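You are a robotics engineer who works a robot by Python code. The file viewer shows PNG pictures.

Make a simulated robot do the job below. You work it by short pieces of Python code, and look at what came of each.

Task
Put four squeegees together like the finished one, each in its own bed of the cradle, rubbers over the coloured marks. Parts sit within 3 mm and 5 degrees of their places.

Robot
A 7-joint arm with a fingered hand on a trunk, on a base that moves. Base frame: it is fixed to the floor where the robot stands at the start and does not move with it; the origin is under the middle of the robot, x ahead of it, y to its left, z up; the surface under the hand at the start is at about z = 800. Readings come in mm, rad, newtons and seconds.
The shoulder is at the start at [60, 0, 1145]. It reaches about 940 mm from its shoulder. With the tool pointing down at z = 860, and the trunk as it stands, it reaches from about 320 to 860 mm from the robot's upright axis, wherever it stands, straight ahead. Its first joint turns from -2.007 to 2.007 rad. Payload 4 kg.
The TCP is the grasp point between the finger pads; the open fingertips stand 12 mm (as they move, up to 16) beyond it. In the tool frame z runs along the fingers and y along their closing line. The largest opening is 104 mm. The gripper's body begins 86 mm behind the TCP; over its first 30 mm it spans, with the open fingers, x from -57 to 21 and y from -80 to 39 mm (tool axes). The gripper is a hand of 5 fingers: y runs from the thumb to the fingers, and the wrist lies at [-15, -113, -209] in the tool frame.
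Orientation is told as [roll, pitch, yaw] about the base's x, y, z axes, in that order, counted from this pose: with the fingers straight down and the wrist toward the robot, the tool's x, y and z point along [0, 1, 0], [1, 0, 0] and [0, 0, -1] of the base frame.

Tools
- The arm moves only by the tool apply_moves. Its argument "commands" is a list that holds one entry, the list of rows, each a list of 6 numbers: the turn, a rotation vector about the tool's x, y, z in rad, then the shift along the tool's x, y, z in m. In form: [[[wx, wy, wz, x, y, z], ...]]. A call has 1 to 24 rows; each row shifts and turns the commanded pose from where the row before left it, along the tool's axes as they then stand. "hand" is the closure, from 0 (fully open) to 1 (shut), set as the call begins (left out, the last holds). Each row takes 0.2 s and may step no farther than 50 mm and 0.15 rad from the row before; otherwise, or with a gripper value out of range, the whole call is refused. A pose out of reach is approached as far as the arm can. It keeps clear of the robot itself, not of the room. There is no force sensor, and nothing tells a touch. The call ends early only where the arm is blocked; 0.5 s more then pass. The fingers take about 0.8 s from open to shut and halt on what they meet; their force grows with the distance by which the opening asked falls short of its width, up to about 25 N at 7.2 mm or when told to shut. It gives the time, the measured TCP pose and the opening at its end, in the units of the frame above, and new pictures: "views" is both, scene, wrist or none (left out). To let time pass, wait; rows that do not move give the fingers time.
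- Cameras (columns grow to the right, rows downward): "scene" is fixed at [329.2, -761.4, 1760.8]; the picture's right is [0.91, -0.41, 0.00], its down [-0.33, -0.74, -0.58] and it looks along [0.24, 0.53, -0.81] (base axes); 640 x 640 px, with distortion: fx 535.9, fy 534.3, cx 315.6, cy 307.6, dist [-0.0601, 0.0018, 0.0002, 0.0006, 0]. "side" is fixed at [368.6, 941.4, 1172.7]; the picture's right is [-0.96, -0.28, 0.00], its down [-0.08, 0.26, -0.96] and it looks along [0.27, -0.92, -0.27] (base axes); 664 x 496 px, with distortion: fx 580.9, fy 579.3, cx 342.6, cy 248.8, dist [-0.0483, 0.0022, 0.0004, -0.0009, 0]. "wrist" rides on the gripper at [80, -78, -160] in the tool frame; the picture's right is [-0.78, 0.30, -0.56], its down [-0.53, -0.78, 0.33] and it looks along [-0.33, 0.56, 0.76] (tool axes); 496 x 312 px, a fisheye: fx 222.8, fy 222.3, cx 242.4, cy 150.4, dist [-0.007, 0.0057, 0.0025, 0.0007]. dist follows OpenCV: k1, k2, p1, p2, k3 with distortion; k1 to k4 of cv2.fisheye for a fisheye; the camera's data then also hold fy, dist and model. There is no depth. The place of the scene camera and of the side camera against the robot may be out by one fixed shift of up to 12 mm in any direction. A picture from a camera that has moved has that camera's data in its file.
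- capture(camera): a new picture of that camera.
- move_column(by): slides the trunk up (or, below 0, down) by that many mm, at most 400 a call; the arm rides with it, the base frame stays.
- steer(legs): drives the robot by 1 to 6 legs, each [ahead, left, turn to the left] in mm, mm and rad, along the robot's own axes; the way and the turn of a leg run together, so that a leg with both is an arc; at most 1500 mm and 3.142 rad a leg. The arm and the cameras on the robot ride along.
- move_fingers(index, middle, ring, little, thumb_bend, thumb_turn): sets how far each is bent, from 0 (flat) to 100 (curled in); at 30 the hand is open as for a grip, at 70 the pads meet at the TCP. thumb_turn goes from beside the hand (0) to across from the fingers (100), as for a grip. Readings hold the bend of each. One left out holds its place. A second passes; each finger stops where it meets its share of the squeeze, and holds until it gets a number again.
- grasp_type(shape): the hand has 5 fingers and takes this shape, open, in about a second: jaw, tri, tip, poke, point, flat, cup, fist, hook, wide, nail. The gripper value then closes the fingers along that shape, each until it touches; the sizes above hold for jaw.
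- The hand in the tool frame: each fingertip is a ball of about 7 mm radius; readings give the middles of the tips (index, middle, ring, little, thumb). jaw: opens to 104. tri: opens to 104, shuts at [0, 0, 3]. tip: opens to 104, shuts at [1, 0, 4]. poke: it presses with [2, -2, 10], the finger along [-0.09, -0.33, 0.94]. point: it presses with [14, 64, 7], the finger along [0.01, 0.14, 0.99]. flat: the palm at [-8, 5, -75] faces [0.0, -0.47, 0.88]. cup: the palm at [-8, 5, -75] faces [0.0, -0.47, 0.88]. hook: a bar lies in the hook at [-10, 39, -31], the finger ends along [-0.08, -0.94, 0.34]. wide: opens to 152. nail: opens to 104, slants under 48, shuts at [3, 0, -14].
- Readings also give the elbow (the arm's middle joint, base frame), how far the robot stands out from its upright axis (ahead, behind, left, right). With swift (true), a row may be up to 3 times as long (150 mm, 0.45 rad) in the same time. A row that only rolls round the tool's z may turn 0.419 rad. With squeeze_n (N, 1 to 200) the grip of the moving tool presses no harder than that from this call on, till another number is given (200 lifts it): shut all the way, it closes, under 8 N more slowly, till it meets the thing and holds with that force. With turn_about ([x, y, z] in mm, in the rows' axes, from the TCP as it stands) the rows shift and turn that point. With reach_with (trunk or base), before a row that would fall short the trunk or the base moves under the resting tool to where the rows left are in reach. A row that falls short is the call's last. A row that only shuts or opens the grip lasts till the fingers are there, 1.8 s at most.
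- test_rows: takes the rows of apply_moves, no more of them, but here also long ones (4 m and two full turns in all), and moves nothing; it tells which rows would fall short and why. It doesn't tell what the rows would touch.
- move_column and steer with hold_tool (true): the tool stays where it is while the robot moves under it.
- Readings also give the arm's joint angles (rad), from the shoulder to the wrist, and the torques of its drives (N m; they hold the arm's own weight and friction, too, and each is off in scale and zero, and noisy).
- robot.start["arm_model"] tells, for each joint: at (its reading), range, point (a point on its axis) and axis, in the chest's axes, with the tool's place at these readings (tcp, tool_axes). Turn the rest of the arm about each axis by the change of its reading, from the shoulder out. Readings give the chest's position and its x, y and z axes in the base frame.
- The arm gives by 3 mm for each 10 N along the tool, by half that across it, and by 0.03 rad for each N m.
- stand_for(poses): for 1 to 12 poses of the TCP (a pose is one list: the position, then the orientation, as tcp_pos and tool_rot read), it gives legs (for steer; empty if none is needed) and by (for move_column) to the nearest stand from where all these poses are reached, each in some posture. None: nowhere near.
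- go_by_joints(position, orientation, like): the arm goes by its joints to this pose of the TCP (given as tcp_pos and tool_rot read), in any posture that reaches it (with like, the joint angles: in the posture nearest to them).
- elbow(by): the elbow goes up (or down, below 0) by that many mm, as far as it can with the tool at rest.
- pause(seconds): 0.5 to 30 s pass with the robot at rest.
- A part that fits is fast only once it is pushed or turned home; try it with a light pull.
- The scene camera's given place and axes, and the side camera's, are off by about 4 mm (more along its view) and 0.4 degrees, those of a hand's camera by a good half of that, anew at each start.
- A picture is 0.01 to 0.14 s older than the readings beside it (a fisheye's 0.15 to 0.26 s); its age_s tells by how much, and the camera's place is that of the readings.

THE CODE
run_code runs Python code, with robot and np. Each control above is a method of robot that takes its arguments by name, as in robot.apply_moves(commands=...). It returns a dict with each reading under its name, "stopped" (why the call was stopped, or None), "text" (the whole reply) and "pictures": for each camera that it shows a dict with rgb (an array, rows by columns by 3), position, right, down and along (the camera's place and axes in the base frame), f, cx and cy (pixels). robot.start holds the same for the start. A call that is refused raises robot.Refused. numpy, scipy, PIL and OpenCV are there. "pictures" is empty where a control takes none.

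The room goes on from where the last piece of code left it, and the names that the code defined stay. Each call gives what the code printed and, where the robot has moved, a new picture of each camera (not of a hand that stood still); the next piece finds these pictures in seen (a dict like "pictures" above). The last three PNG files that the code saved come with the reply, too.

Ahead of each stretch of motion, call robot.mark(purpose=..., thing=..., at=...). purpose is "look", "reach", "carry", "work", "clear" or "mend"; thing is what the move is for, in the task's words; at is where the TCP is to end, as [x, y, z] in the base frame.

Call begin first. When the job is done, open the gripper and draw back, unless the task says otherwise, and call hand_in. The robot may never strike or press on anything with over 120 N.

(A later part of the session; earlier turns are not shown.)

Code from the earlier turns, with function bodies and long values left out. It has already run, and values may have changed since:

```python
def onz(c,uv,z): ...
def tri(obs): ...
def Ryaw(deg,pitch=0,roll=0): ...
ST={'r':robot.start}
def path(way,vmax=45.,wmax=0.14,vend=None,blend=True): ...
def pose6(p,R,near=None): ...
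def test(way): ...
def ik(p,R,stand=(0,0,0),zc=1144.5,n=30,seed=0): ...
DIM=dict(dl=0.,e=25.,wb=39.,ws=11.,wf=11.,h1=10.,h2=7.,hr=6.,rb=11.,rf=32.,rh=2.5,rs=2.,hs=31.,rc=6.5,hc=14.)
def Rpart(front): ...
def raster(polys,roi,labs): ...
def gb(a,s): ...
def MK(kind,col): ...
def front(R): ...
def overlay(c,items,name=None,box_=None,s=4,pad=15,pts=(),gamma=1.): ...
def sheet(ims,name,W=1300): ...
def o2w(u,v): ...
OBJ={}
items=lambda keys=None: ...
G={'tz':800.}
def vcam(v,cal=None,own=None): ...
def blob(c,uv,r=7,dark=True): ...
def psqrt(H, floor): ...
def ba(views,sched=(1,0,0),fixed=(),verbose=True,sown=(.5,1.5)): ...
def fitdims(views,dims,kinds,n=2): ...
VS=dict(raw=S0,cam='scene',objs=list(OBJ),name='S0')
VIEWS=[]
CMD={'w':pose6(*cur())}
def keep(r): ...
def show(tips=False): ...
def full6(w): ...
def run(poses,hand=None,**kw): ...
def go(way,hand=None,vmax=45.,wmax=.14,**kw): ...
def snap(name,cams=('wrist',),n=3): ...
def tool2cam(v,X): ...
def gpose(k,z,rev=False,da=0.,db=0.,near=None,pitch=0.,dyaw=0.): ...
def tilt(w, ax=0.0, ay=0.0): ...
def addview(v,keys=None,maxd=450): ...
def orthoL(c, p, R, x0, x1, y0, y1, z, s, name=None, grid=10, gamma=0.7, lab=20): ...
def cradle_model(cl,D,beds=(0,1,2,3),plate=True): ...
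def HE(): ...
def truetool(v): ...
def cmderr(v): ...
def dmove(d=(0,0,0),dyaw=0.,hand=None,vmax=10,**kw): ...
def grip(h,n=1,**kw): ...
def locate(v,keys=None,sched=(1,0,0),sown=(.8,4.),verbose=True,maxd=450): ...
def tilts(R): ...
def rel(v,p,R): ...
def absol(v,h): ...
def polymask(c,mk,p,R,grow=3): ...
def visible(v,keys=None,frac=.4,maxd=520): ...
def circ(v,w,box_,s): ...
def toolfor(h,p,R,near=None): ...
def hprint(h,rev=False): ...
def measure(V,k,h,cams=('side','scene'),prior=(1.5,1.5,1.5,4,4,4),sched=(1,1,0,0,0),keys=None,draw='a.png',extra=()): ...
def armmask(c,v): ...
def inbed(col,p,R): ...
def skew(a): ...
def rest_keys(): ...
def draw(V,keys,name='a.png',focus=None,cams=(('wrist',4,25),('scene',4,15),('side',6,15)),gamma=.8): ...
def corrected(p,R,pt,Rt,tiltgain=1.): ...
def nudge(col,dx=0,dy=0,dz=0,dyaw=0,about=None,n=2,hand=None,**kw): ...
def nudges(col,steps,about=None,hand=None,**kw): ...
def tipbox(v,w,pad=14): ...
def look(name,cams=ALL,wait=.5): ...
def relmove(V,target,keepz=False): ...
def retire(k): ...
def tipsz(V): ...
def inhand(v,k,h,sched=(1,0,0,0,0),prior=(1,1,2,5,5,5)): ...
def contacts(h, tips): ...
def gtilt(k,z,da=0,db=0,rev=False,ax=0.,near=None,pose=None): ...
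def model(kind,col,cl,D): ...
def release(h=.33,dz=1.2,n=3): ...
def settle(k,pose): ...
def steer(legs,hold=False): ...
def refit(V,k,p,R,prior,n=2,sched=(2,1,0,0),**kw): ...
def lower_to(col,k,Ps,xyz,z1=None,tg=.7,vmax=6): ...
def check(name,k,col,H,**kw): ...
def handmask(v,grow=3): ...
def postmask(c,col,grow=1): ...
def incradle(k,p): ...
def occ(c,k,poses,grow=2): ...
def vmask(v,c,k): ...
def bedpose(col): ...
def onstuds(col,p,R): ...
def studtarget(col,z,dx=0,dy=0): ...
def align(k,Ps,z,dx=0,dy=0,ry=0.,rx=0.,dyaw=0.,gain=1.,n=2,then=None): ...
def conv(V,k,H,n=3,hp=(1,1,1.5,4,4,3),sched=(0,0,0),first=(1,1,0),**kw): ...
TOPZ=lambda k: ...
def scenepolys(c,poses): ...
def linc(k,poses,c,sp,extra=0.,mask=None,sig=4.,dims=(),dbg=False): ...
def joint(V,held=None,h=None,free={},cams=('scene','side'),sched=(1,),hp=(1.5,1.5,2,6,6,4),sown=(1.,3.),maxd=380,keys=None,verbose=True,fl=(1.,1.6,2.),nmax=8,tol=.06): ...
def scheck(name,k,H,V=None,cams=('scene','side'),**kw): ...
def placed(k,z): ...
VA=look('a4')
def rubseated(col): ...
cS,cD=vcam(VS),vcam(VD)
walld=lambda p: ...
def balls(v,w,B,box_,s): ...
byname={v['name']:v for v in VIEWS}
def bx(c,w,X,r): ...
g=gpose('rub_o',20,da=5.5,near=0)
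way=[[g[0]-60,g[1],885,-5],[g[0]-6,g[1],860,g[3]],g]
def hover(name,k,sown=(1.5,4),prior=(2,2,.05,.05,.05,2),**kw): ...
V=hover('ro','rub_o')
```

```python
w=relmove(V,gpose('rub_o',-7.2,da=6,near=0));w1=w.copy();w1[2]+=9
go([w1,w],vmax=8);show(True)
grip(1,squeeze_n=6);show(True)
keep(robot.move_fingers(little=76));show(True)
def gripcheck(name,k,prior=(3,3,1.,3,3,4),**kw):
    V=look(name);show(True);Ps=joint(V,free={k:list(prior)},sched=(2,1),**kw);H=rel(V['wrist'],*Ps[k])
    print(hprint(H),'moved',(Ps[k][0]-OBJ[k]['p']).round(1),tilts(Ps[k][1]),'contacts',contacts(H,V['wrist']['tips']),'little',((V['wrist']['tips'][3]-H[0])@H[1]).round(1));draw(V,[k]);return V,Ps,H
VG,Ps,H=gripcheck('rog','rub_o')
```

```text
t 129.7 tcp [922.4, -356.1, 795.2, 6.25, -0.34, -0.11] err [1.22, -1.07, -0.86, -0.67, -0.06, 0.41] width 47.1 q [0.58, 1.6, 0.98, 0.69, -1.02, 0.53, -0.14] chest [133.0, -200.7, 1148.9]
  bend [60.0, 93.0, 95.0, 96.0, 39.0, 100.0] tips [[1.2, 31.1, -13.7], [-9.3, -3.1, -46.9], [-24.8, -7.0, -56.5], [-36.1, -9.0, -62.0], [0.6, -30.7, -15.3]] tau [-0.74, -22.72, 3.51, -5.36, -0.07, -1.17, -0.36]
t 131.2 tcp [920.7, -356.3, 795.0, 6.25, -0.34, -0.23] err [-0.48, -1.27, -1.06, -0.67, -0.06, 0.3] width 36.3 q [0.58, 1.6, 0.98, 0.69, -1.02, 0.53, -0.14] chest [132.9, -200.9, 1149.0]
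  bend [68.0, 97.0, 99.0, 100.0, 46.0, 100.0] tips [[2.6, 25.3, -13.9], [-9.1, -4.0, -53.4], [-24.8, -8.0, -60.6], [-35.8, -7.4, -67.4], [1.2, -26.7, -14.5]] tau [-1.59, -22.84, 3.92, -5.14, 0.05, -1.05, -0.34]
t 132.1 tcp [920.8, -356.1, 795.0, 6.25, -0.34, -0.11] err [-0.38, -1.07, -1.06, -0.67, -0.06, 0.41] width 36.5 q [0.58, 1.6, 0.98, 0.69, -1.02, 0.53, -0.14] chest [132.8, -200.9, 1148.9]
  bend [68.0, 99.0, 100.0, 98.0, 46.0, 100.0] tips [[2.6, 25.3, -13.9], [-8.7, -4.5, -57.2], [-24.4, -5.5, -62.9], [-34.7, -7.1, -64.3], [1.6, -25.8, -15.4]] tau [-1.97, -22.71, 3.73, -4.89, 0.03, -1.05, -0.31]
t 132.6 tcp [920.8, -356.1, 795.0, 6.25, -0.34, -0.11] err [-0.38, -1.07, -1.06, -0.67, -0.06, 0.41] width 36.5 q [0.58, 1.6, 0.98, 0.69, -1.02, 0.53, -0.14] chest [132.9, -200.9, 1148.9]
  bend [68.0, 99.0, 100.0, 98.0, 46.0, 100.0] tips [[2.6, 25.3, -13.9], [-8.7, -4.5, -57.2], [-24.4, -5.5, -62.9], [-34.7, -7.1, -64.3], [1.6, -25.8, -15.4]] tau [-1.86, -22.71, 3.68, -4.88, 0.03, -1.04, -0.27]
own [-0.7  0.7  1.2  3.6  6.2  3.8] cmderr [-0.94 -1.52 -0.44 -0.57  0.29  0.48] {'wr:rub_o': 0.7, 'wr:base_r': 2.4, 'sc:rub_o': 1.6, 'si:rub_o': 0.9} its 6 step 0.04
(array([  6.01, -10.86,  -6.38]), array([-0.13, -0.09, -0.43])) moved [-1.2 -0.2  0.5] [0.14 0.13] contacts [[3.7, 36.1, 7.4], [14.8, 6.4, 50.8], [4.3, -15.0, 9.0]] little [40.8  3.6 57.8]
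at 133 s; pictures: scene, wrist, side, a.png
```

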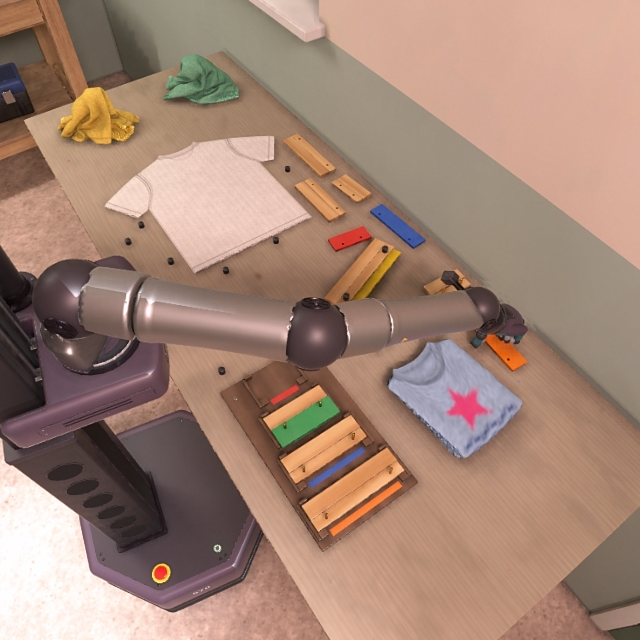

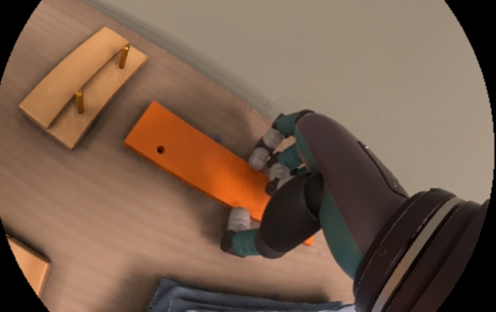

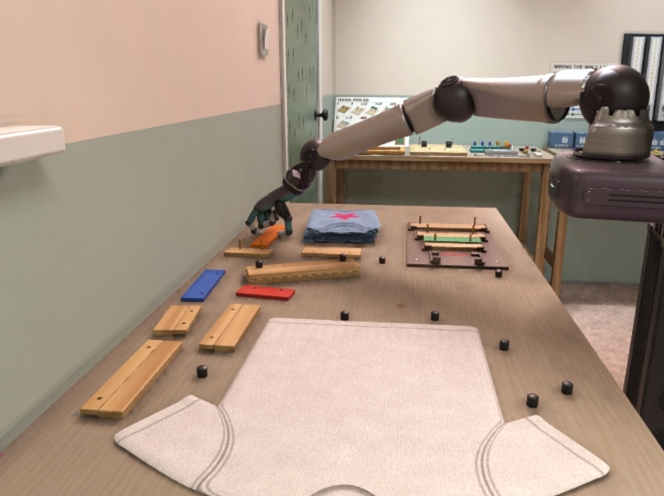

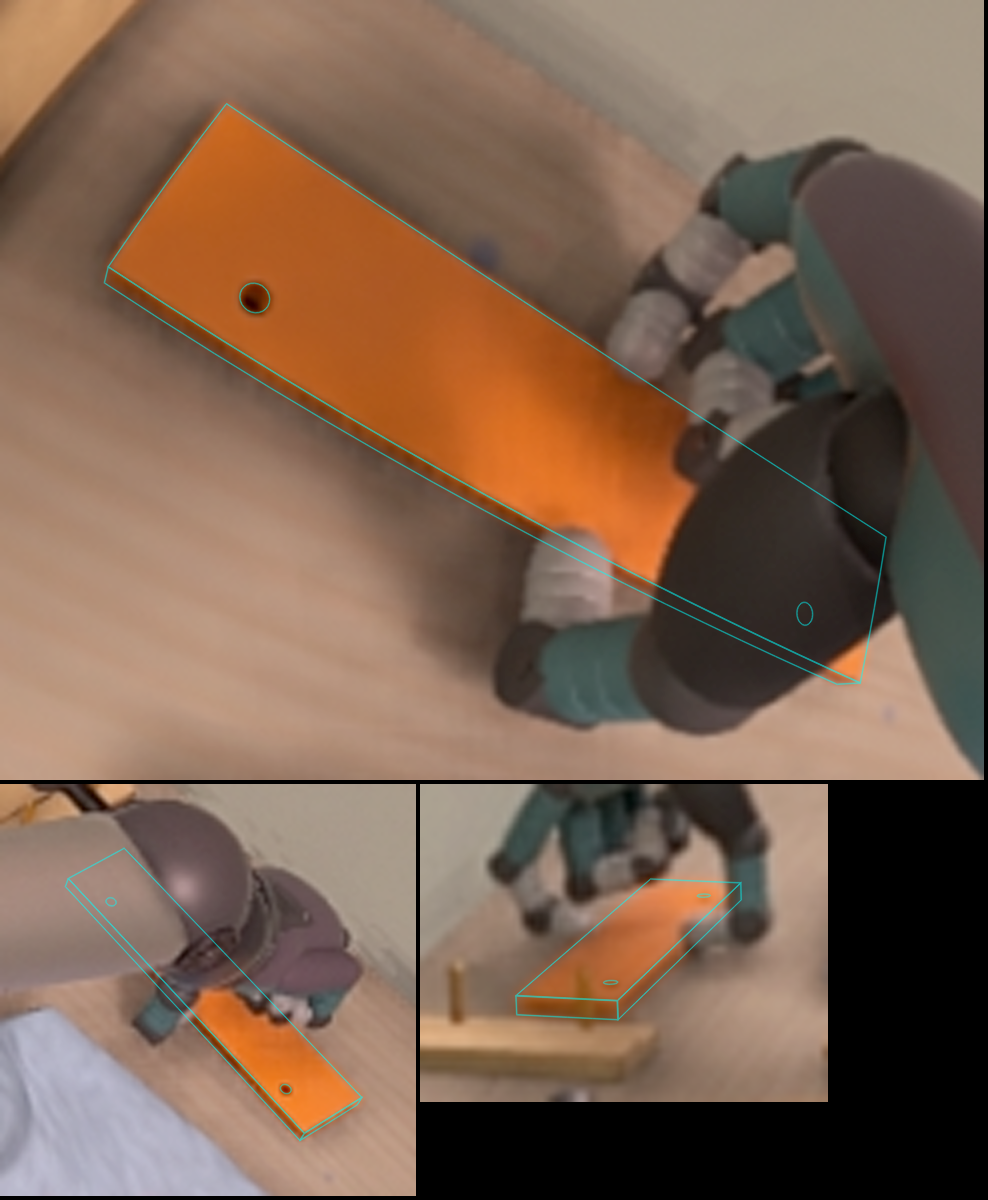

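```python
import inspect
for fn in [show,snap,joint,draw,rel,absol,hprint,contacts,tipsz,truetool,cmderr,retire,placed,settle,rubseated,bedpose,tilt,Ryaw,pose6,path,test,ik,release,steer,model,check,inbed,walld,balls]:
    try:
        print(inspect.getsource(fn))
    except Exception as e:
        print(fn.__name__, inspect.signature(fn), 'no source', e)
print(ST['r']['text'])
print(DIM)
for k,o in OBJ.items(): print(k,o['p'].round(1),round(front(o['R']),1),o.get('held'),o.get('dz'))
print(CMD)
```

```text
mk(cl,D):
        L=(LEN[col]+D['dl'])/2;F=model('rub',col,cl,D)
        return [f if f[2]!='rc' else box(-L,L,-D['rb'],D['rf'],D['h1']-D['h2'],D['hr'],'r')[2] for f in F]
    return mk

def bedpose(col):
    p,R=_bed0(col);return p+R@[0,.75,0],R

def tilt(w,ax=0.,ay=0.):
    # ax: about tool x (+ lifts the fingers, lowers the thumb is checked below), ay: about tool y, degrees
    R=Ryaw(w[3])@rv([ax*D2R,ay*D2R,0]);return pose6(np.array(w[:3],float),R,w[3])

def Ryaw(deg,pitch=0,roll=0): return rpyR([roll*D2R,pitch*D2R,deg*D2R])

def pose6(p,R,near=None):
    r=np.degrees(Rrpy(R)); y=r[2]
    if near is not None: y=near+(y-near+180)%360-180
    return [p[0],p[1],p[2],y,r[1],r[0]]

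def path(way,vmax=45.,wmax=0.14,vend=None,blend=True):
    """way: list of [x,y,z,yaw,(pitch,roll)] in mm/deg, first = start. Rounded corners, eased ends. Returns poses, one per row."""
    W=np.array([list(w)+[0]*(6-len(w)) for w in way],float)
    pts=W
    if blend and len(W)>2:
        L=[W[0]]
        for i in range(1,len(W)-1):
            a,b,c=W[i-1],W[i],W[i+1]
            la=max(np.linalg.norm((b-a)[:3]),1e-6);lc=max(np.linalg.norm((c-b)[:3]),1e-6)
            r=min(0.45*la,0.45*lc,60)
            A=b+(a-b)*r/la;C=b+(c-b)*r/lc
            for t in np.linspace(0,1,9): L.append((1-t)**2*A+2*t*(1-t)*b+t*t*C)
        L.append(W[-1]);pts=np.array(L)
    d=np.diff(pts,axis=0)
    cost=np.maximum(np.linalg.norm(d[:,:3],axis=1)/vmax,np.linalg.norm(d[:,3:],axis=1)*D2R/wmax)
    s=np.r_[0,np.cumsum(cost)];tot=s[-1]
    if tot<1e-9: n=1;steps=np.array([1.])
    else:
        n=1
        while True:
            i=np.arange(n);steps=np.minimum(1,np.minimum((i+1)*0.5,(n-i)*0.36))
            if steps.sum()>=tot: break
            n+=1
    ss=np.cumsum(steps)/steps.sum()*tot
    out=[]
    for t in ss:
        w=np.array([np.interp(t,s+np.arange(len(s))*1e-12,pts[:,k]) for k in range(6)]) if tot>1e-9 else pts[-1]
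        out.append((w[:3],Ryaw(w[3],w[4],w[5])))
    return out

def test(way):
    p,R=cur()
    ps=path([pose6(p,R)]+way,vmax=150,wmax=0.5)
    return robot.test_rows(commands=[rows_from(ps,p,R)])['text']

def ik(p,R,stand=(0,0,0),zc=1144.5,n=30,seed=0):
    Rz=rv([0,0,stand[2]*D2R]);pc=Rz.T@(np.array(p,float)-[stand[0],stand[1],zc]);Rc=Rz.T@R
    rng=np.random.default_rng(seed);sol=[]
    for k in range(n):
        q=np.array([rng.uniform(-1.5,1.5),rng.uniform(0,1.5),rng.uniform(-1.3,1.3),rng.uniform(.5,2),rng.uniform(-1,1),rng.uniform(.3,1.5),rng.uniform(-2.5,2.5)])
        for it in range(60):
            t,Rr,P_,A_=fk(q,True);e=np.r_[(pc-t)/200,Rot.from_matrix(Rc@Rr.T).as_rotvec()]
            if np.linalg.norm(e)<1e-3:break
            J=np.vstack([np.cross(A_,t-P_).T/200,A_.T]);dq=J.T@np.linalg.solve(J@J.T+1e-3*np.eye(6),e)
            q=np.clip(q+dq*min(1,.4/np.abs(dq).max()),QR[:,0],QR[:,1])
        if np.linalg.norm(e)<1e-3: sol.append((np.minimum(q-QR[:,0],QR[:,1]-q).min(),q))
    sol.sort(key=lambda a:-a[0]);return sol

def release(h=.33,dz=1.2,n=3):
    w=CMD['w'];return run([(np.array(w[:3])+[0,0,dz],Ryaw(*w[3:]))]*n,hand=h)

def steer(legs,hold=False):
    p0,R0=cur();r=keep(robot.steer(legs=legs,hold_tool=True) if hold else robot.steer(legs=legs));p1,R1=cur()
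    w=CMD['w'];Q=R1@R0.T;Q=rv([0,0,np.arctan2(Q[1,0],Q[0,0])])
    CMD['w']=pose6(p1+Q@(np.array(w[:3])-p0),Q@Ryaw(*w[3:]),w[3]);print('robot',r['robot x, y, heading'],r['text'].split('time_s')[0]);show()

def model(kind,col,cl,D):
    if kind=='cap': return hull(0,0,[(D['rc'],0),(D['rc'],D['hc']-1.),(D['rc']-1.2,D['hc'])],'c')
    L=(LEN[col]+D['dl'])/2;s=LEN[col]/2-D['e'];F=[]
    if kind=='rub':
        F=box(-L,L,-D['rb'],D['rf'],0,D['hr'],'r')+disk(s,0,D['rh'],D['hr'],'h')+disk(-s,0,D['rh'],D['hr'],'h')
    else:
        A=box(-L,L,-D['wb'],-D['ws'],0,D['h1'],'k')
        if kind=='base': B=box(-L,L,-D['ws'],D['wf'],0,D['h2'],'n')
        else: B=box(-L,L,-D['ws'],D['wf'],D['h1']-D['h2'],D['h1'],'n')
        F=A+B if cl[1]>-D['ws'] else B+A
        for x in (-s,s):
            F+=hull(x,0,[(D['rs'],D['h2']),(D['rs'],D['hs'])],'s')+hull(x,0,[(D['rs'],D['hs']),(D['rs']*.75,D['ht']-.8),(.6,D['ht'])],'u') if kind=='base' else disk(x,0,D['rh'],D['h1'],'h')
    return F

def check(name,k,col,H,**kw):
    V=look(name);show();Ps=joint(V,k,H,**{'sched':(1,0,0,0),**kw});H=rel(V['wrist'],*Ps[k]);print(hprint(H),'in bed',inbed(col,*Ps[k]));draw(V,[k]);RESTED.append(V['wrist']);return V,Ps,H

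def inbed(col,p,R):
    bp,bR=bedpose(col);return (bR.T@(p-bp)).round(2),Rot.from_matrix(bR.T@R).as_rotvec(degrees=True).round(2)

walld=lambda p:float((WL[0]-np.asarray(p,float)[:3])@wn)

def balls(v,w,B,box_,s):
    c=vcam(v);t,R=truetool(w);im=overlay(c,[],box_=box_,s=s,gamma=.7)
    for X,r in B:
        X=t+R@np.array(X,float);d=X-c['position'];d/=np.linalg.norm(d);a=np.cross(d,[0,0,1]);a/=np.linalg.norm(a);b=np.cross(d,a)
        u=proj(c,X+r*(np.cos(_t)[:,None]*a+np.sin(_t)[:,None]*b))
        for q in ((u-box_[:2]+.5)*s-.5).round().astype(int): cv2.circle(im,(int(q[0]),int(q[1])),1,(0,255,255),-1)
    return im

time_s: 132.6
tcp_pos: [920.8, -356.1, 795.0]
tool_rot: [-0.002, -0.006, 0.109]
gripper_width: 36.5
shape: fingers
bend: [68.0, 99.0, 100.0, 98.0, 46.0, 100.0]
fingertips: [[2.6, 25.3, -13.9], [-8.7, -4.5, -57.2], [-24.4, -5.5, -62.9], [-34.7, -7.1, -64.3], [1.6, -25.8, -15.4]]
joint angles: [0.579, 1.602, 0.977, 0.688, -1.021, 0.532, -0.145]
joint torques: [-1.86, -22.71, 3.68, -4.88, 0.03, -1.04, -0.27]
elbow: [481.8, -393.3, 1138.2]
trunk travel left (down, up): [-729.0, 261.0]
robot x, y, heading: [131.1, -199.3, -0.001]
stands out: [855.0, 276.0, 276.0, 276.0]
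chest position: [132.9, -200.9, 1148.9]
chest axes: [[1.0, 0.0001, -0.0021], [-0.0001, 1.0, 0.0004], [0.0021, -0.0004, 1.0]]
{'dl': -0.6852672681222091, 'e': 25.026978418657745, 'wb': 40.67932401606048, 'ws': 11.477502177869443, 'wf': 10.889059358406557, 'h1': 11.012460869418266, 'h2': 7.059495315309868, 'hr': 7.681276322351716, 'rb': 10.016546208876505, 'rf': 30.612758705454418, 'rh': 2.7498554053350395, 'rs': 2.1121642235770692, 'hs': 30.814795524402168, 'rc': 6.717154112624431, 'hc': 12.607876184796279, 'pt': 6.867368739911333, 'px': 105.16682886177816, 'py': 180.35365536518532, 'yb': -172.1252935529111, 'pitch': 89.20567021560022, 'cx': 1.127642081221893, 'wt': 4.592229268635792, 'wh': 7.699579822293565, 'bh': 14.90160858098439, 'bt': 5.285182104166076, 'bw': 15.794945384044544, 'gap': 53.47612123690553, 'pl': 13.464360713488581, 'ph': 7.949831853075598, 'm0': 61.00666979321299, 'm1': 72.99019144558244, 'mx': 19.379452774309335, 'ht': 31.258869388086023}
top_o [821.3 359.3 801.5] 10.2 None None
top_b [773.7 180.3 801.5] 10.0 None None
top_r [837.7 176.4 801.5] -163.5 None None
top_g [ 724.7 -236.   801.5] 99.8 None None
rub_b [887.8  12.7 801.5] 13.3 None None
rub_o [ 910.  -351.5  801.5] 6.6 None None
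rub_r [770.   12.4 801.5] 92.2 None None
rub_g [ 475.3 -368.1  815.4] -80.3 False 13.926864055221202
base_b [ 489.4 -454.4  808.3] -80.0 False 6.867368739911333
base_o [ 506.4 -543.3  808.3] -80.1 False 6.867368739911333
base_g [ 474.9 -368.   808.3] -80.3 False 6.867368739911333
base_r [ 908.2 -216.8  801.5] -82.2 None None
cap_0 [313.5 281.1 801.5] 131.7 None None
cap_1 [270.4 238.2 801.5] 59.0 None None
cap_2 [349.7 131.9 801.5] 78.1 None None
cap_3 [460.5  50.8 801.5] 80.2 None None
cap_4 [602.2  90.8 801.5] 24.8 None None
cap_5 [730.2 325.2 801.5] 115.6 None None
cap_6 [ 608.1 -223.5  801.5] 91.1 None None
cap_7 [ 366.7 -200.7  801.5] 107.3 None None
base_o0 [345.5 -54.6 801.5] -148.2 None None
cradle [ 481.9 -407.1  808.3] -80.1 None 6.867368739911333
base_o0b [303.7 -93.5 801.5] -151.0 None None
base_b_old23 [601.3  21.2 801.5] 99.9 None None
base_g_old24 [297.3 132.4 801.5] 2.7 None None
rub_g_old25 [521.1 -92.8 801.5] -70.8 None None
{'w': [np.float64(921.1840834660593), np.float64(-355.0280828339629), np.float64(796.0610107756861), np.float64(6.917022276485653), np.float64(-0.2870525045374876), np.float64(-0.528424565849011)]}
at 133 s; pictures: none, as the robot has not moved
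```

```python
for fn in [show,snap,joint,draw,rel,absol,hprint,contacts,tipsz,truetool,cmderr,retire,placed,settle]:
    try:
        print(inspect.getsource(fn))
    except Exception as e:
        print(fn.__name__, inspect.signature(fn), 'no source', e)
from PIL import Image
for c in ['wrist','scene','side']:
    im=robot.capture(camera=c)['pictures'][c]['rgb']
    Image.fromarray(im).resize((im.shape[1]*2,im.shape[0]*2),Image.LANCZOS).save(f'now_{c}.png')
```

```text
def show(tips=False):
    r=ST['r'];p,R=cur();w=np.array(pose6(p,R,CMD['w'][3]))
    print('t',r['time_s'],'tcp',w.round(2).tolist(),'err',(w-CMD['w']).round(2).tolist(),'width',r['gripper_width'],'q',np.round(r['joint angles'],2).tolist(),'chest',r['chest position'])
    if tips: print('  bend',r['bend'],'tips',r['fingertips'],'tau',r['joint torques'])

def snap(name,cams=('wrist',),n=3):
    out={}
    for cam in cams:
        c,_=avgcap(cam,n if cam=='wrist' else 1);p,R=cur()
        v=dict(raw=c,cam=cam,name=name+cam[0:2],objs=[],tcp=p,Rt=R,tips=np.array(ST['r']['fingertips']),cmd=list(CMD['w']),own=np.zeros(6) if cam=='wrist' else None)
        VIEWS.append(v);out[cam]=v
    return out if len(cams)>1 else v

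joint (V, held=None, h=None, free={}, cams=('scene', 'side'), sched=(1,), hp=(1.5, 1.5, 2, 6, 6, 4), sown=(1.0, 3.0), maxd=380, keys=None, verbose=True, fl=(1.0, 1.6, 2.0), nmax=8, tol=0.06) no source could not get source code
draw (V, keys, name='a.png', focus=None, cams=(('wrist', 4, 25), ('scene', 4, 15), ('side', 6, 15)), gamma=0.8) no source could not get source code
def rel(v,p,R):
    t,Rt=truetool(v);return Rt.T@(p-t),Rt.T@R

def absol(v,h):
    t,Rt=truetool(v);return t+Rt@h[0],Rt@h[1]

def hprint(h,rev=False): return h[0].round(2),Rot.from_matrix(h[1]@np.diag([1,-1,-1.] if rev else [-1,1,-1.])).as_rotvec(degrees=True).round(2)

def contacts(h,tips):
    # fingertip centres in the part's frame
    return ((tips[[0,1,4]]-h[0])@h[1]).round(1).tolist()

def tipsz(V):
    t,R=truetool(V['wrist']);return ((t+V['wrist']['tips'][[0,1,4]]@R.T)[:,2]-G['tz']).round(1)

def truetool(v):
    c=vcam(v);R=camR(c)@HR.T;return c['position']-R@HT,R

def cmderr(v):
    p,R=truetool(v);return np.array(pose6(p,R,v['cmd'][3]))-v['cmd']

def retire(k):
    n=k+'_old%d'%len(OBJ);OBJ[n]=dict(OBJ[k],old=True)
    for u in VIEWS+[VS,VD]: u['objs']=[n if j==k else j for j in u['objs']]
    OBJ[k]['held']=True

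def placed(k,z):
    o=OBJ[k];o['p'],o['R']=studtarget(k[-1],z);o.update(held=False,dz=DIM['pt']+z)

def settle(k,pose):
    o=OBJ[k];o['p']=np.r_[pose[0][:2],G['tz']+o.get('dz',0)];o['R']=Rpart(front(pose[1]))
at 133 s; pictures: now_wrist.png, now_scene.png, now_side.png
```

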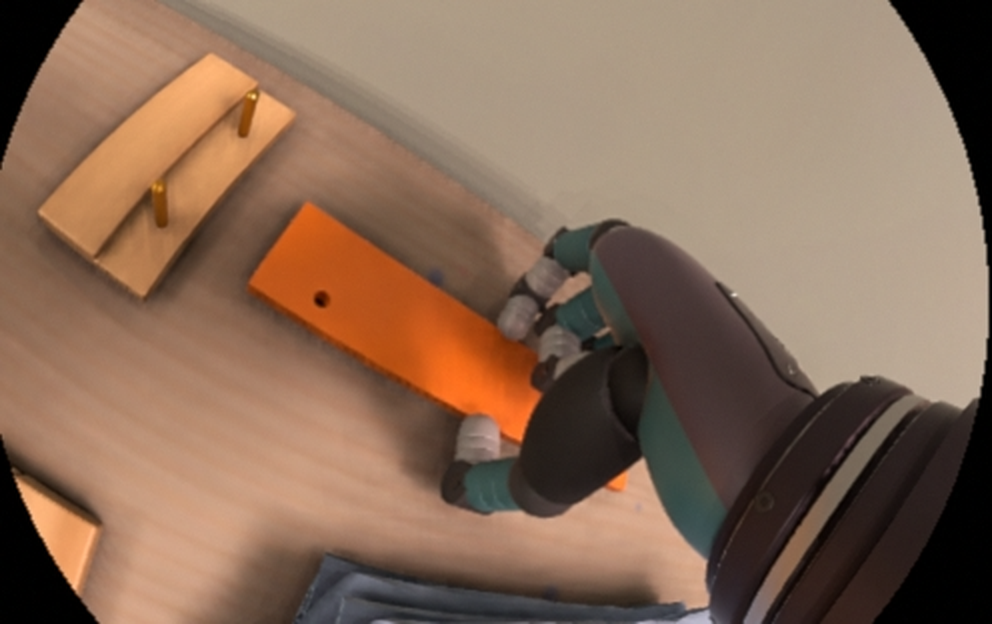

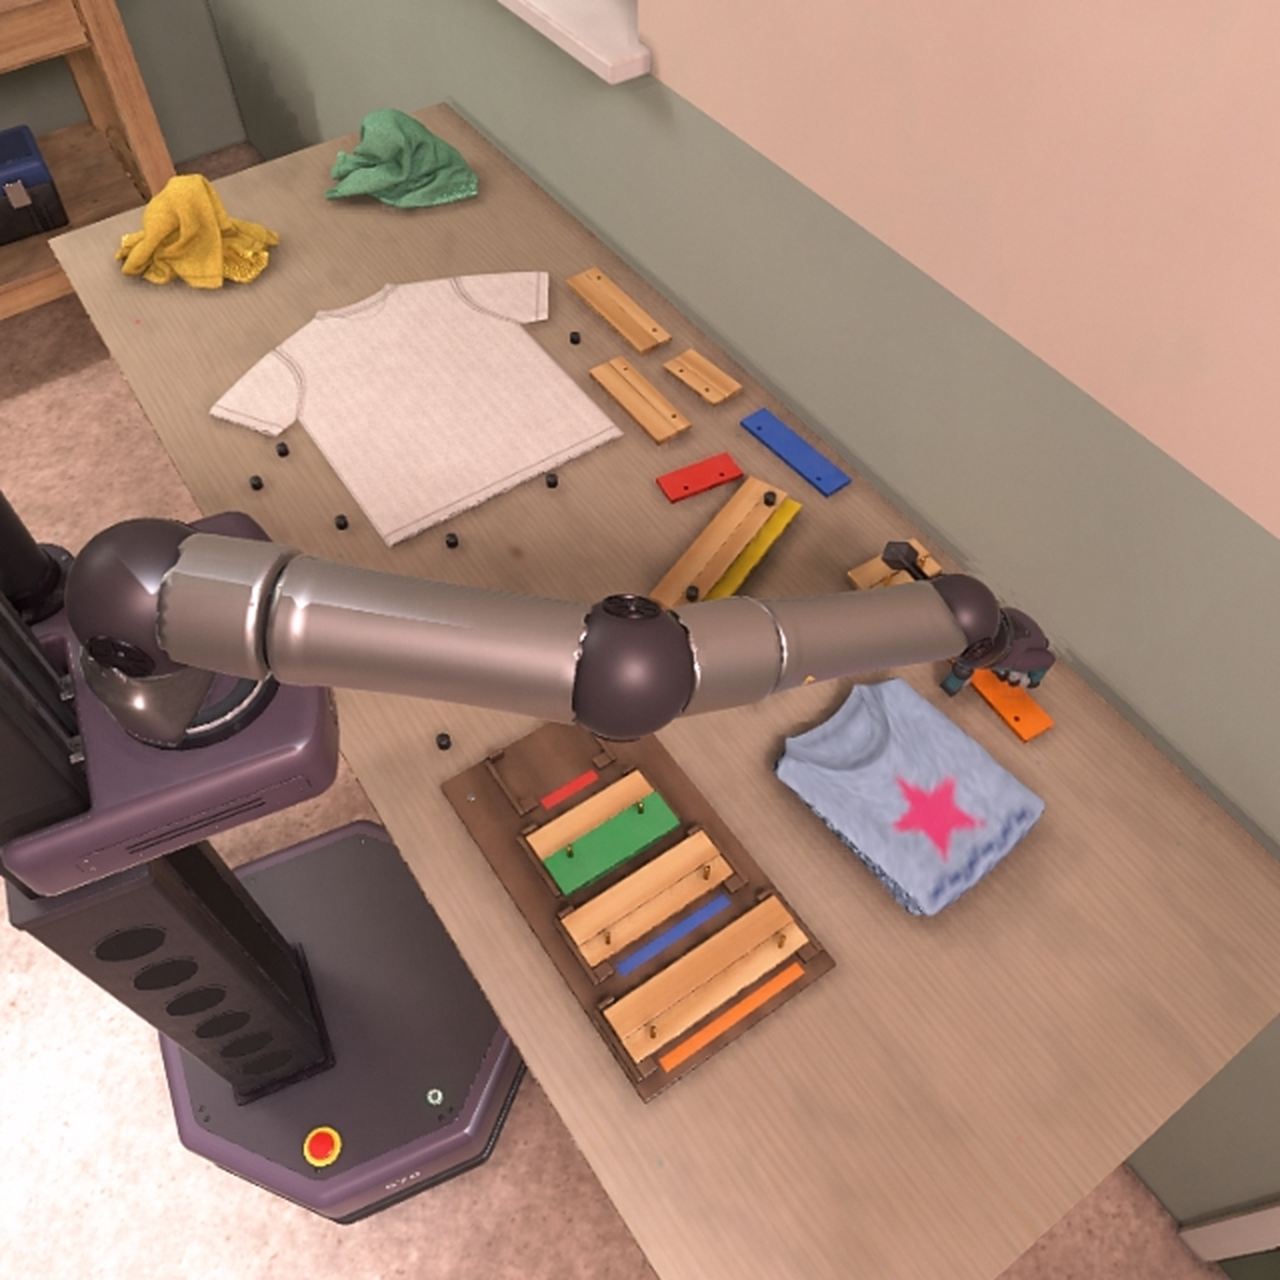

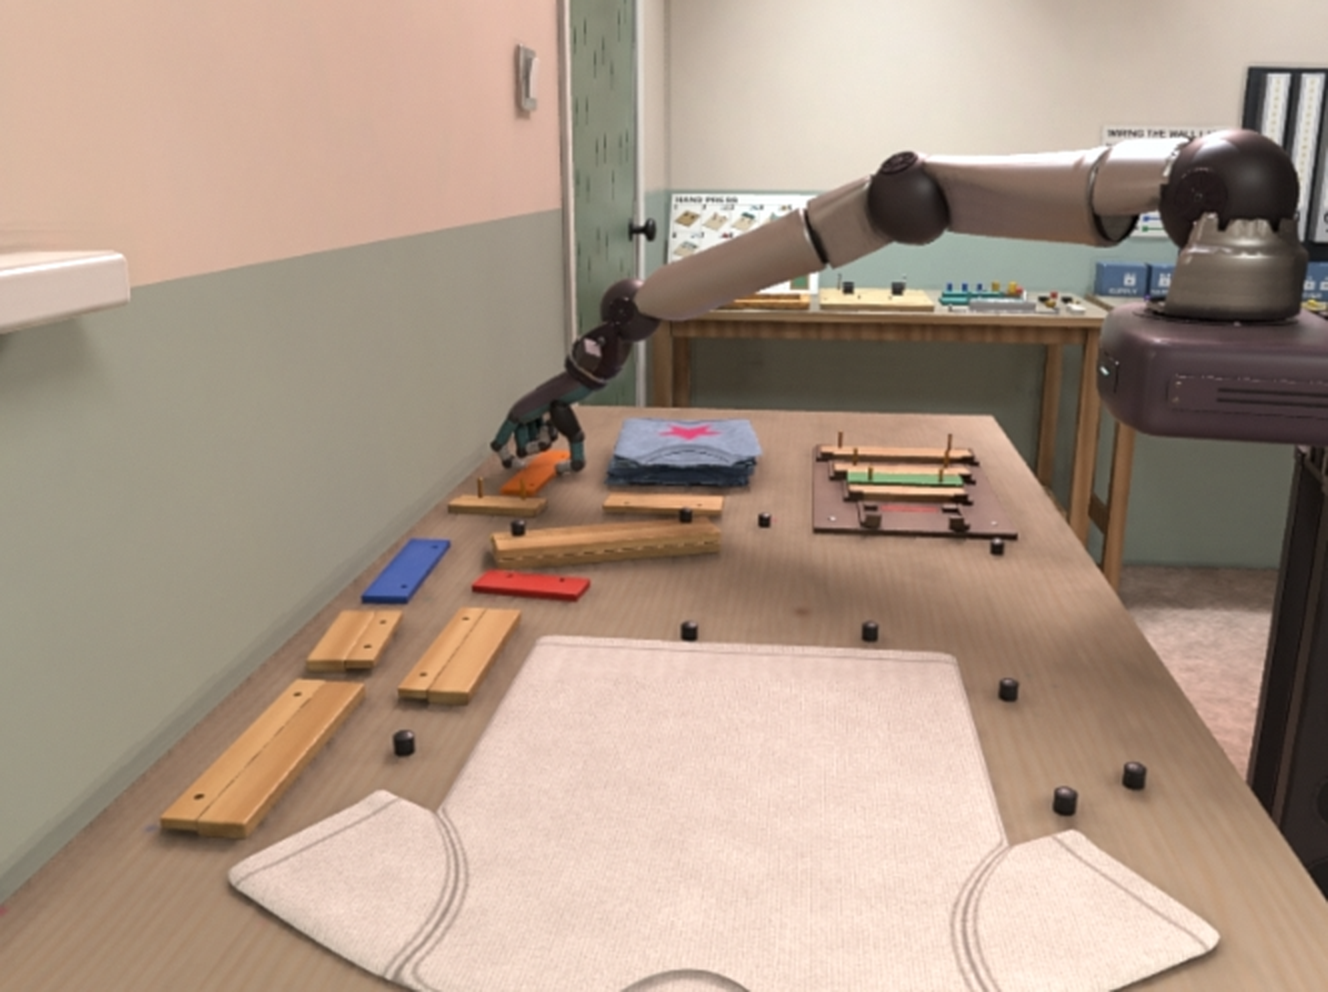

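```python
r=robot.capture(camera='wrist');print(r['text']);print(r.keys())
print(hprint(H))
```

```text
taken
dict_keys(['stopped', 'text', 'taken', 'pictures'])
(array([  6.01, -10.86,  -6.38]), array([-0.13, -0.09, -0.43]))
at 133 s; pictures: none, as the robot has not moved
```

```python
for v in VIEWS:
    if v.get('cam')=='wrist' and 'tips' in v: print(v['name'],np.array(v['tips']).round(1).tolist())
print(robot.start['text'][:1500])
print(ST['r']['text'][:300])
```

```text
startwr [[6.3, 58.6, 2.5], [-10.8, 58.9, 4.4], [-27.9, 59.4, 0.5], [-42.2, 57.2, -18.9], [0.8, -59.2, 1.7]]
m1wr [[6.1, 42.0, 4.7], [-10.9, 43.8, 5.0], [-26.4, 44.4, 0.4], [-42.9, 45.6, -13.1], [-0.3, -44.7, 3.0]]
m2wr [[6.1, 42.0, 4.7], [-10.9, 43.8, 5.0], [-26.4, 44.4, 0.4], [-42.9, 45.6, -13.1], [-0.3, -44.7, 3.0]]
m3wr [[8.4, 42.3, 3.6], [-9.2, 42.9, 3.9], [-25.5, -6.3, -55.0], [-36.6, -8.5, -62.5], [-0.5, -42.8, 2.6]]
g1wr [[7.7, 33.8, 3.8], [-9.2, 34.3, 2.5], [-25.5, -6.3, -55.0], [-36.6, -7.9, -60.9], [-0.3, -40.8, 3.1]]
g2wr [[8.4, 22.1, 3.6], [-8.5, 20.8, 3.0], [-25.1, -7.1, -57.8], [-35.9, -8.5, -63.8], [0.1, -40.1, 2.8]]
l1wr [[7.8, 19.1, 3.7], [-10.3, 21.1, 3.5], [-25.2, -3.8, -66.0], [-37.2, -5.6, -69.4], [-0.6, -36.8, 3.8]]
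h1wr [[8.5, 18.8, 4.3], [-8.6, 20.8, 3.7], [-25.2, -3.8, -66.0], [-37.2, -5.6, -69.4], [-0.6, -36.8, 3.8]]
h2wr [[8.5, 18.8, 4.3], [-9.5, 21.7, 4.0], [-25.2, -3.8, -66.0], [-37.2, -5.6, -69.4], [1.2, -37.3, 3.4]]
h3wr [[8.5, 18.8, 4.3], [-9.5, 21.7, 4.0], [-25.2, -3.8, -66.0], [-37.2, -5.6, -69.4], [1.2, -37.3, 3.4]]
h4wr [[8.5, 18.8, 4.3], [-7.9, 22.1, 4.0], [-25.2, -3.8, -66.0], [-37.2, -5.6, -69.4], [-0.1, -37.5, 3.4]]
h5wr [[8.5, 18.8, 4.3], [-7.9, 22.1, 4.0], [-25.2, -3.8, -66.0], [-37.2, -5.6, -69.4], [-0.1, -37.5, 3.4]]
a1wr [[9.0, 43.8, 3.9], [-8.8, 42.8, 4.3], [-24.8, -7.1, -55.5], [-36.5, -8.3, -62.2], [1.0, -45.6, 2.8]]
b1wr [[9.3, 40.1, 4.6], [-9.2, 41.9, 3.5], [-24.8, -7.1, -55.5], [-35.9, -7.6, -62.3], [-0.2, -42.6, 3.1]]
b2wr [[9.3, 40.1, 4.6], [-9.2, 41.9, 3.5], [-24.8, -7.1, -55.5], [-35.9, -7.6, -62.3], [-0.2, -42.6, 3.1]]
b3wr [[9.3, 40.1, 4.6], [-9.2, 41.9, 3.5], [-24.8, -7.1, -55.5], [-35.9, -7.6, -62.3], [-0.2, -42.6, 3.1]]
bgwr [[8.5, 30.3, 4.8], [-8.4, 29.3, 3.6], [-24.6, -7.2, -59.0], [-35.6, -8.0, -64.8], [0.7, -32.8, 2.7]]
bhwr [[7.7, 3.3, 4.6], [-9.0, 1.9, 2.6], [-24.9, -7.2, -58.7], [-35.8, -7.1, -64.5], [0.2, -6.2, 2.6]]
bmwr [[8.8, 43.7, 4.3], [-9.2, 43.6, 3.5], [-25.8, -7.6, -56.0], [-35.2, -8.1, -61.9], [0.0, -43.8, 2.3]]
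bg2wr [[8.0, 29.0, 3.7], [-8.0, 28.4, 4.2], [-25.0, -6.2, -62.8], [-35.5, -7.5, -68.9], [0.2, -32.9, 3.3]]
bh2wr [[8.0, 29.0, 3.7], [-9.1, 28.9, 3.7], [-25.3, -5.0, -65.0], [-37.0, -5.4, -70.1], [0.2, -32.9, 3.3]]
bh3wr [[8.0, 29.0, 3.7], [-9.1, 28.9, 3.7], [-25.3, -5.0, -65.0], [-37.0, -5.4, -70.1], [0.2, -32.9, 3.3]]
bh4wr [[9.1, 27.6, 3.5], [-9.1, 28.9, 3.7], [-25.1, -3.7, -66.2], [-36.9, -6.9, -71.7], [0.2, -32.9, 3.3]]
bh5wr [[9.3, 28.8, 4.4], [-9.1, 28.9, 3.7], [-25.1, -3.7, -66.2], [-36.9, -6.9, -71.7], [0.2, -32.9, 3.3]]
a2wr [[8.8, 41.7, 4.2], [-8.4, 42.1, 3.3], [-25.2, -6.4, -54.9], [-36.1, -7.7, -61.2], [0.1, -42.6, 2.8]]
gbwr [[4.9, 16.4, 3.0], [-10.7, 14.9, 3.6], [-25.2, -6.4, -54.9], [-36.1, -7.7, -61.2], [-3.3, -55.6, 3.2]]
ggwr [[6.9, 5.8, 0.9], [-11.3, 6.6, 0.2], [-25.2, -6.4, -54.9], [-36.1, -7.7, -61.2], [-3.3, -56.6, 1.8]]
gg2wr [[7.0, 16.9, 2.5], [-10.8, 16.2, 1.9], [-25.2, -6.4, -54.9], [-36.1, -7.7, -61.2], [-0.6, -44.8, 4.5]]
glwr [[7.5, 15.1, 3.2], [-12.0, 17.8, 2.0], [-25.2, -6.4, -54.9], [-36.1, -7.7, -61.2], [0.5, -43.6, 5.1]]
gl2wr [[7.5, 15.1, 3.2], [-12.0, 17.8, 2.0], [-25.2, -6.4, -54.9], [-36.1, -7.7, -61.2], [0.5, -43.6, 5.1]]
ghwr [[7.5, 15.1, 3.2], [-10.7, 16.0, 2.6], [-25.2, -6.4, -54.9], [-36.1, -7.7, -61.2], [0.5, -43.6, 5.1]]
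gh2wr [[7.5, 15.1, 3.2], [-10.7, 17.2, 2.4], [-25.2, -6.4, -54.9], [-36.1, -7.7, -61.2], [0.5, -43.6, 5.1]]
gh3wr [[7.5, 15.1, 3.2], [-10.7, 17.2, 2.4], [-25.2, -6.4, -54.9], [-36.1, -7.7, -61.2], [0.5, -43.6, 5.1]]
gh4wr [[7.3, 15.4, 2.4], [-10.7, 17.2, 2.4], [-25.2, -6.4, -54.9], [-36.1, -7.7, -61.2], [0.5, -43.6, 5.1]]
a3wr [[-0.2, 58.1, 2.3], [-9.3, -4.0, -43.2], [-25.2, -6.4, -54.9], [-36.1, -7.7, -61.2], [-0.1, -59.9, 2.1]]
rgwr [[-0.7, 32.9, -11.1], [-9.0, -4.0, -46.7], [-25.2, -6.4, -54.9], [-36.4, -7.8, -62.0], [0.5, -33.2, -11.6]]
rg2wr [[0.4, 31.5, -14.4], [-9.0, -4.0, -46.7], [-25.4, -6.8, -54.5], [-35.6, -7.8, -61.6], [1.6, -31.2, -14.4]]
rggwr [[2.4, 24.5, -13.7], [-9.2, -2.0, -55.9], [-24.7, -6.7, -63.2], [-36.1, -6.0, -69.0], [1.0, -26.8, -15.0]]
rglwr [[2.4, 24.5, -13.7], [-8.9, -2.1, -57.3], [-25.1, -5.9, -63.5], [-37.0, -6.2, -68.5], [1.0, -26.8, -15.0]]
rgl2wr [[2.4, 24.5, -13.7], [-8.9, -2.1, -57.3], [-25.1, -5.9, -63.5], [-37.0, -6.2, -68.5], [1.0, -26.8, -15.0]]
rh1wr [[2.1, 24.9, -13.0], [-8.9, -2.1, -57.3], [-24.1, -5.0, -64.2], [-37.0, -6.2, -68.5], [2.1, -25.7, -14.8]]
rh2wr [[2.6, 24.3, -12.9], [-8.9, -2.1, -57.3], [-24.1, -5.0, -64.2], [-37.0, -6.2, -68.5], [2.1, -25.7, -14.8]]
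rh3wr [[2.6, 24.3, -12.9], [-8.9, -2.1, -57.3], [-24.1, -5.0, -64.2], [-37.0, -6.2, -68.5], [2.1, -25.7, -14.8]]
rh4wr [[2.6, 24.3, -12.9], [-8.9, -2.1, -57.3], [-24.1, -5.0, -64.2], [-37.0, -6.2, -68.5], [2.1, -25.7, -14.8]]
a4wr [[1.5, 31.9, -12.4], [-9.3, -3.1, -46.9], [-24.8, -7.0, -56.5], [-36.1, -9.0, -62.0], [0.4, -32.5, -13.8]]
rowr [[1.2, 31.1, -13.7], [-9.3, -3.1, -46.9], [-24.8, -7.0, -56.5], [-36.1, -9.0, -62.0], [0.6, -30.7, -15.3]]
rogwr [[2.6, 25.3, -13.9], [-8.7, -4.5, -57.2], [-24.4, -5.5, -62.9], [-34.7, -7.1, -64.3], [1.6, -25.8, -15.4]]
time_s: 0.0
tcp_pos: [533.4, 397.1, 1084.1]
tool_rot: [-0.003, 0.0, 0.0]
gripper_width: 103.5
shape: jaw
bend: [30.0, 30.0, 30.0, 30.0, 30.0, 97.0]
fingertips: [[6.3, 58.6, 2.5], [-10.8, 58.9, 4.4], [-27.9, 59.4, 0.5], [-42.2, 57.2, -18.9], [0.8, -59.2, 1.7]]
joint angles: [-1.267, 0.721, -0.733, 1.365, 0.023, 0.707, 0.777]
joint torques: [-1.15, -16.56, -5.16, -9.25, -0.53, -0.84, -0.32]
elbow: [128.0, 218.7, 1407.5]
trunk travel left (down, up): [-725.0, 265.0]
robot x, y, heading: [-0.8, 0.0, 0.003]
stands out: [610.0, 276.0, 442.0, 276.0]
chest position: [2.1, 2.1, 1144.5]
chest axes: [[1.0, 0.0, -0.0011], [0.0, 1.0, -0.0021], [0.0011, 0.0021, 1.0]]
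time_s: 132.6
tcp_pos: [920.8, -356.1, 795.0]
tool_rot: [-0.002, -0.006, 0.109]
gripper_width: 36.5
shape: fingers
bend: [68.0, 99.0, 100.0, 98.0, 46.0, 100.0]
fingertips: [[2.6, 25.3, -13.9], [-8.7, -4.5, -57.2], [-24.4, -5.5, -62.9], [-34.7, -7.1, -64.3], [1.6, -25.8, -15.4]]
joint angles: [0.579,
at 133 s; pictures: none, as the robot has not moved
```

```python
robot.mark(purpose='reach',thing='orange rubber',at=[921,-356,795])
r=keep(robot.move_fingers(ring=91,little=81));print(r['text'].split('time_s')[0]);show(True)
V,Ps,H=gripcheck('rog2','rub_o')
```

```text
t 133.5 tcp [920.8, -356.1, 795.0, 6.25, -0.34, -0.11] err [-0.38, -1.07, -1.06, -0.67, -0.06, 0.41] width 36.5 q [0.58, 1.6, 0.98, 0.69, -1.02, 0.53, -0.14] chest [132.9, -200.9, 1148.9]
  bend [68.0, 99.0, 98.0, 95.0, 46.0, 100.0] tips [[2.6, 25.3, -13.9], [-8.7, -4.5, -57.2], [-25.4, -6.9, -58.8], [-36.0, -8.2, -59.6], [1.6, -25.8, -15.4]] tau [-1.75, -22.65, 3.67, -4.87, 0.03, -1.07, -0.29]
t 134.0 tcp [920.8, -356.1, 795.0, 6.25, -0.34, -0.11] err [-0.38, -1.07, -1.06, -0.67, -0.06, 0.41] width 36.5 q [0.58, 1.6, 0.98, 0.69, -1.02, 0.53, -0.14] chest [132.9, -200.9, 1148.9]
  bend [68.0, 99.0, 97.0, 95.0, 46.0, 100.0] tips [[2.6, 25.3, -13.9], [-8.7, -4.5, -57.2], [-25.4, -6.9, -58.8], [-36.0, -8.2, -59.6], [1.6, -25.8, -15.4]] tau [-1.84, -22.6, 3.78, -4.82, 0.03, -1.04, -0.29]
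own [-0.8  0.7  1.3  3.7  6.2  3.8] cmderr [-1.04 -1.56 -0.3  -0.57  0.3   0.48] {'wr:rub_o': 0.8, 'wr:base_r': 2.8, 'sc:rub_o': 1.4, 'si:rub_o': 1.2} its 8 step 0.04
(array([  5.99, -10.82,  -6.28]), array([-0.41, -0.13, -0.42])) moved [-1.3 -0.3  0.6] [0.18 0.4 ] contacts [[3.7, 36.1, 7.4], [14.9, 6.6, 50.8], [4.3, -14.9, 9.2]] little [42.1  2.7 53.2]
at 134 s; pictures: scene, wrist, side, a.png
```

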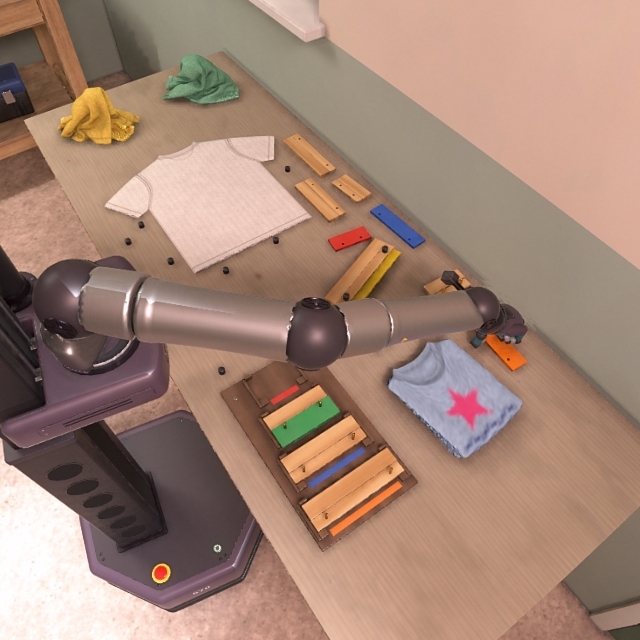

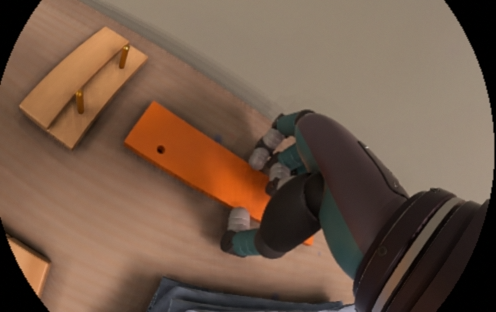

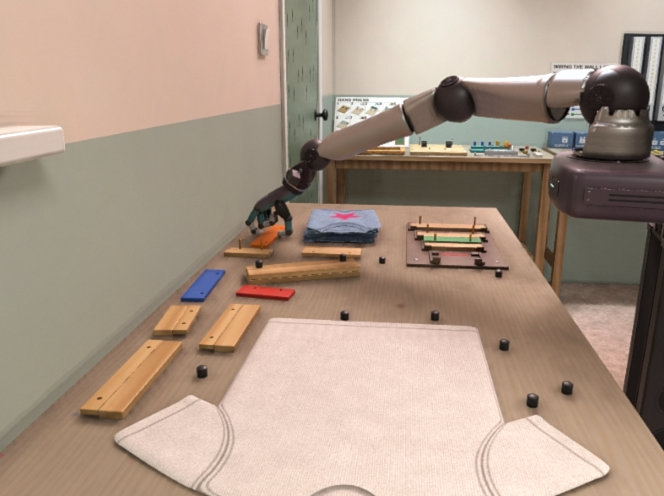

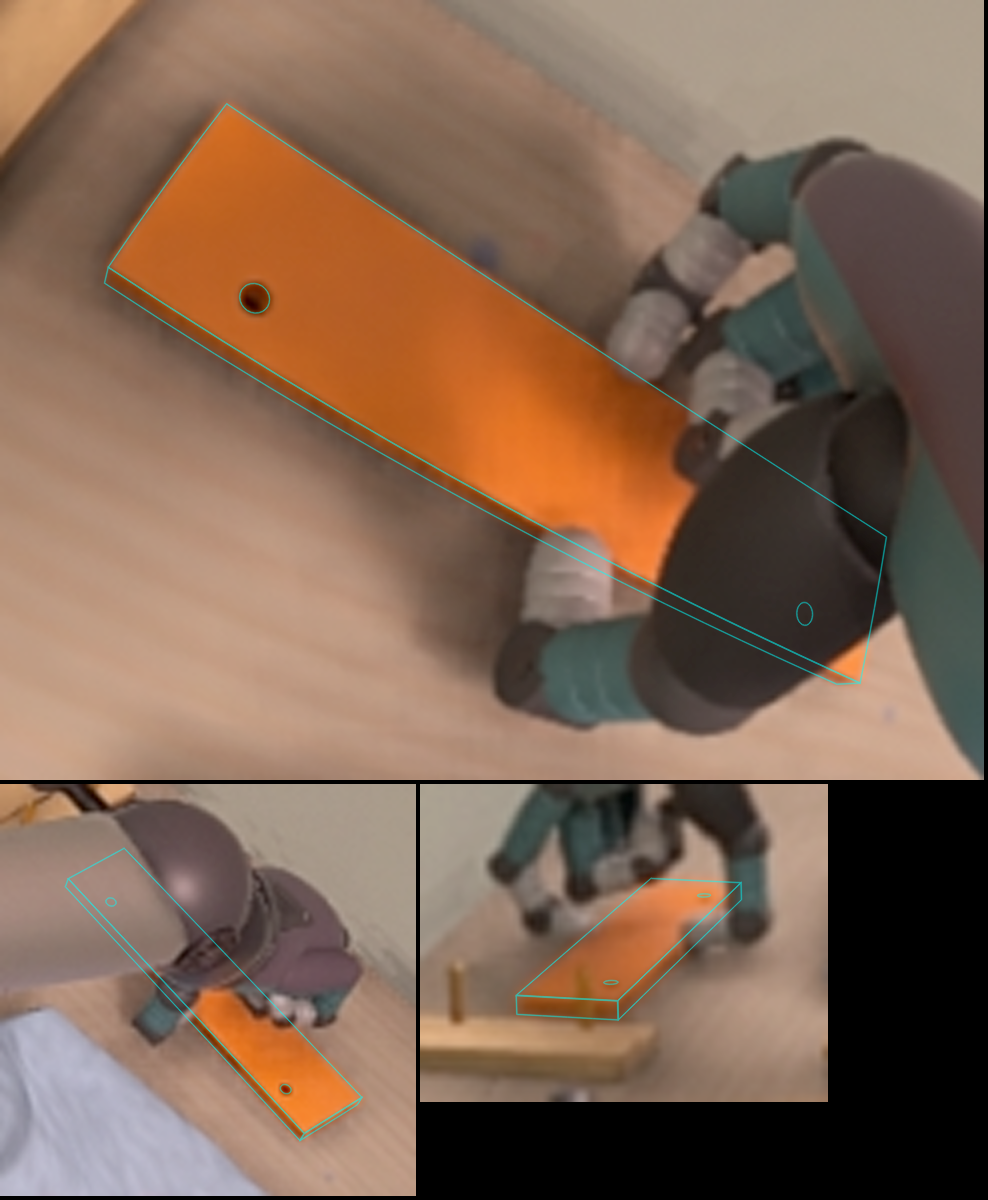

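```python
r=keep(robot.apply_moves(commands=[[[0]*6]],squeeze_n=10));show(True)
r=keep(robot.move_fingers(ring=91,little=81));print(r['text'].split('time_s')[0]);show(True)
V,Ps,H=gripcheck('rog3','rub_o')
```

```text
t 134.8 tcp [920.8, -356.1, 795.0, 6.25, -0.34, -0.11] err [-0.38, -1.07, -1.06, -0.67, -0.06, 0.41] width 36.5 q [0.58, 1.6, 0.98, 0.69, -1.02, 0.53, -0.14] chest [132.9, -200.9, 1148.9]
  bend [68.0, 99.0, 96.0, 92.0, 46.0, 100.0] tips [[2.6, 25.3, -13.9], [-8.7, -4.5, -57.2], [-25.1, -8.1, -57.1], [-35.9, -7.8, -56.1], [1.6, -25.8, -15.4]] tau [-1.91, -22.69, 3.71, -4.86, 0.02, -1.09, -0.3]

t 135.7 tcp [920.8, -356.1, 795.0, 6.25, -0.34, -0.11] err [-0.38, -1.07, -1.06, -0.67, -0.06, 0.41] width 36.5 q [0.58, 1.6, 0.98, 0.69, -1.02, 0.53, -0.14] chest [132.9, -200.9, 1148.9]
  bend [67.0, 99.0, 95.0, 91.0, 46.0, 100.0] tips [[2.6, 25.3, -13.9], [-8.7, -4.5, -57.2], [-25.0, -11.1, -54.4], [-35.9, -10.3, -53.7], [1.6, -25.8, -15.4]] tau [-1.85, -22.75, 3.74, -4.87, 0.03, -1.03, -0.31]
t 136.2 tcp [920.8, -356.1, 795.0, 6.25, -0.34, -0.11] err [-0.38, -1.07, -1.06, -0.67, -0.06, 0.41] width 36.5 q [0.58, 1.6, 0.98, 0.69, -1.02, 0.53, -0.14] chest [132.9, -200.9, 1148.9]
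  bend [68.0, 99.0, 94.0, 91.0, 46.0, 100.0] tips [[2.6, 25.3, -13.9], [-8.7, -4.5, -57.2], [-25.0, -11.1, -54.4], [-35.9, -10.3, -53.7], [1.6, -25.8, -15.4]] tau [-1.87, -22.69, 3.78, -4.73, 0.02, -1.08, -0.31]
own [-0.8  0.5  1.4  3.9  6.4  4.1] cmderr [-1.02 -1.62 -0.24 -0.56  0.3   0.49] {'wr:rub_o': 0.9, 'wr:base_r': 2.6, 'sc:rub_o': 1.7, 'si:rub_o': 1.6} its 7 step 0.05
(array([  6.03, -10.8 ,  -6.22]), array([-0.49, -0.21, -0.37])) moved [-1.2 -0.3  0.6] [0.24 0.48] contacts [[3.7, 36.1, 7.4], [15.0, 6.6, 50.9], [4.4, -14.9, 9.3]] little [42.1  0.6 47.3]
at 136 s; pictures: scene, wrist, side, a.png
```

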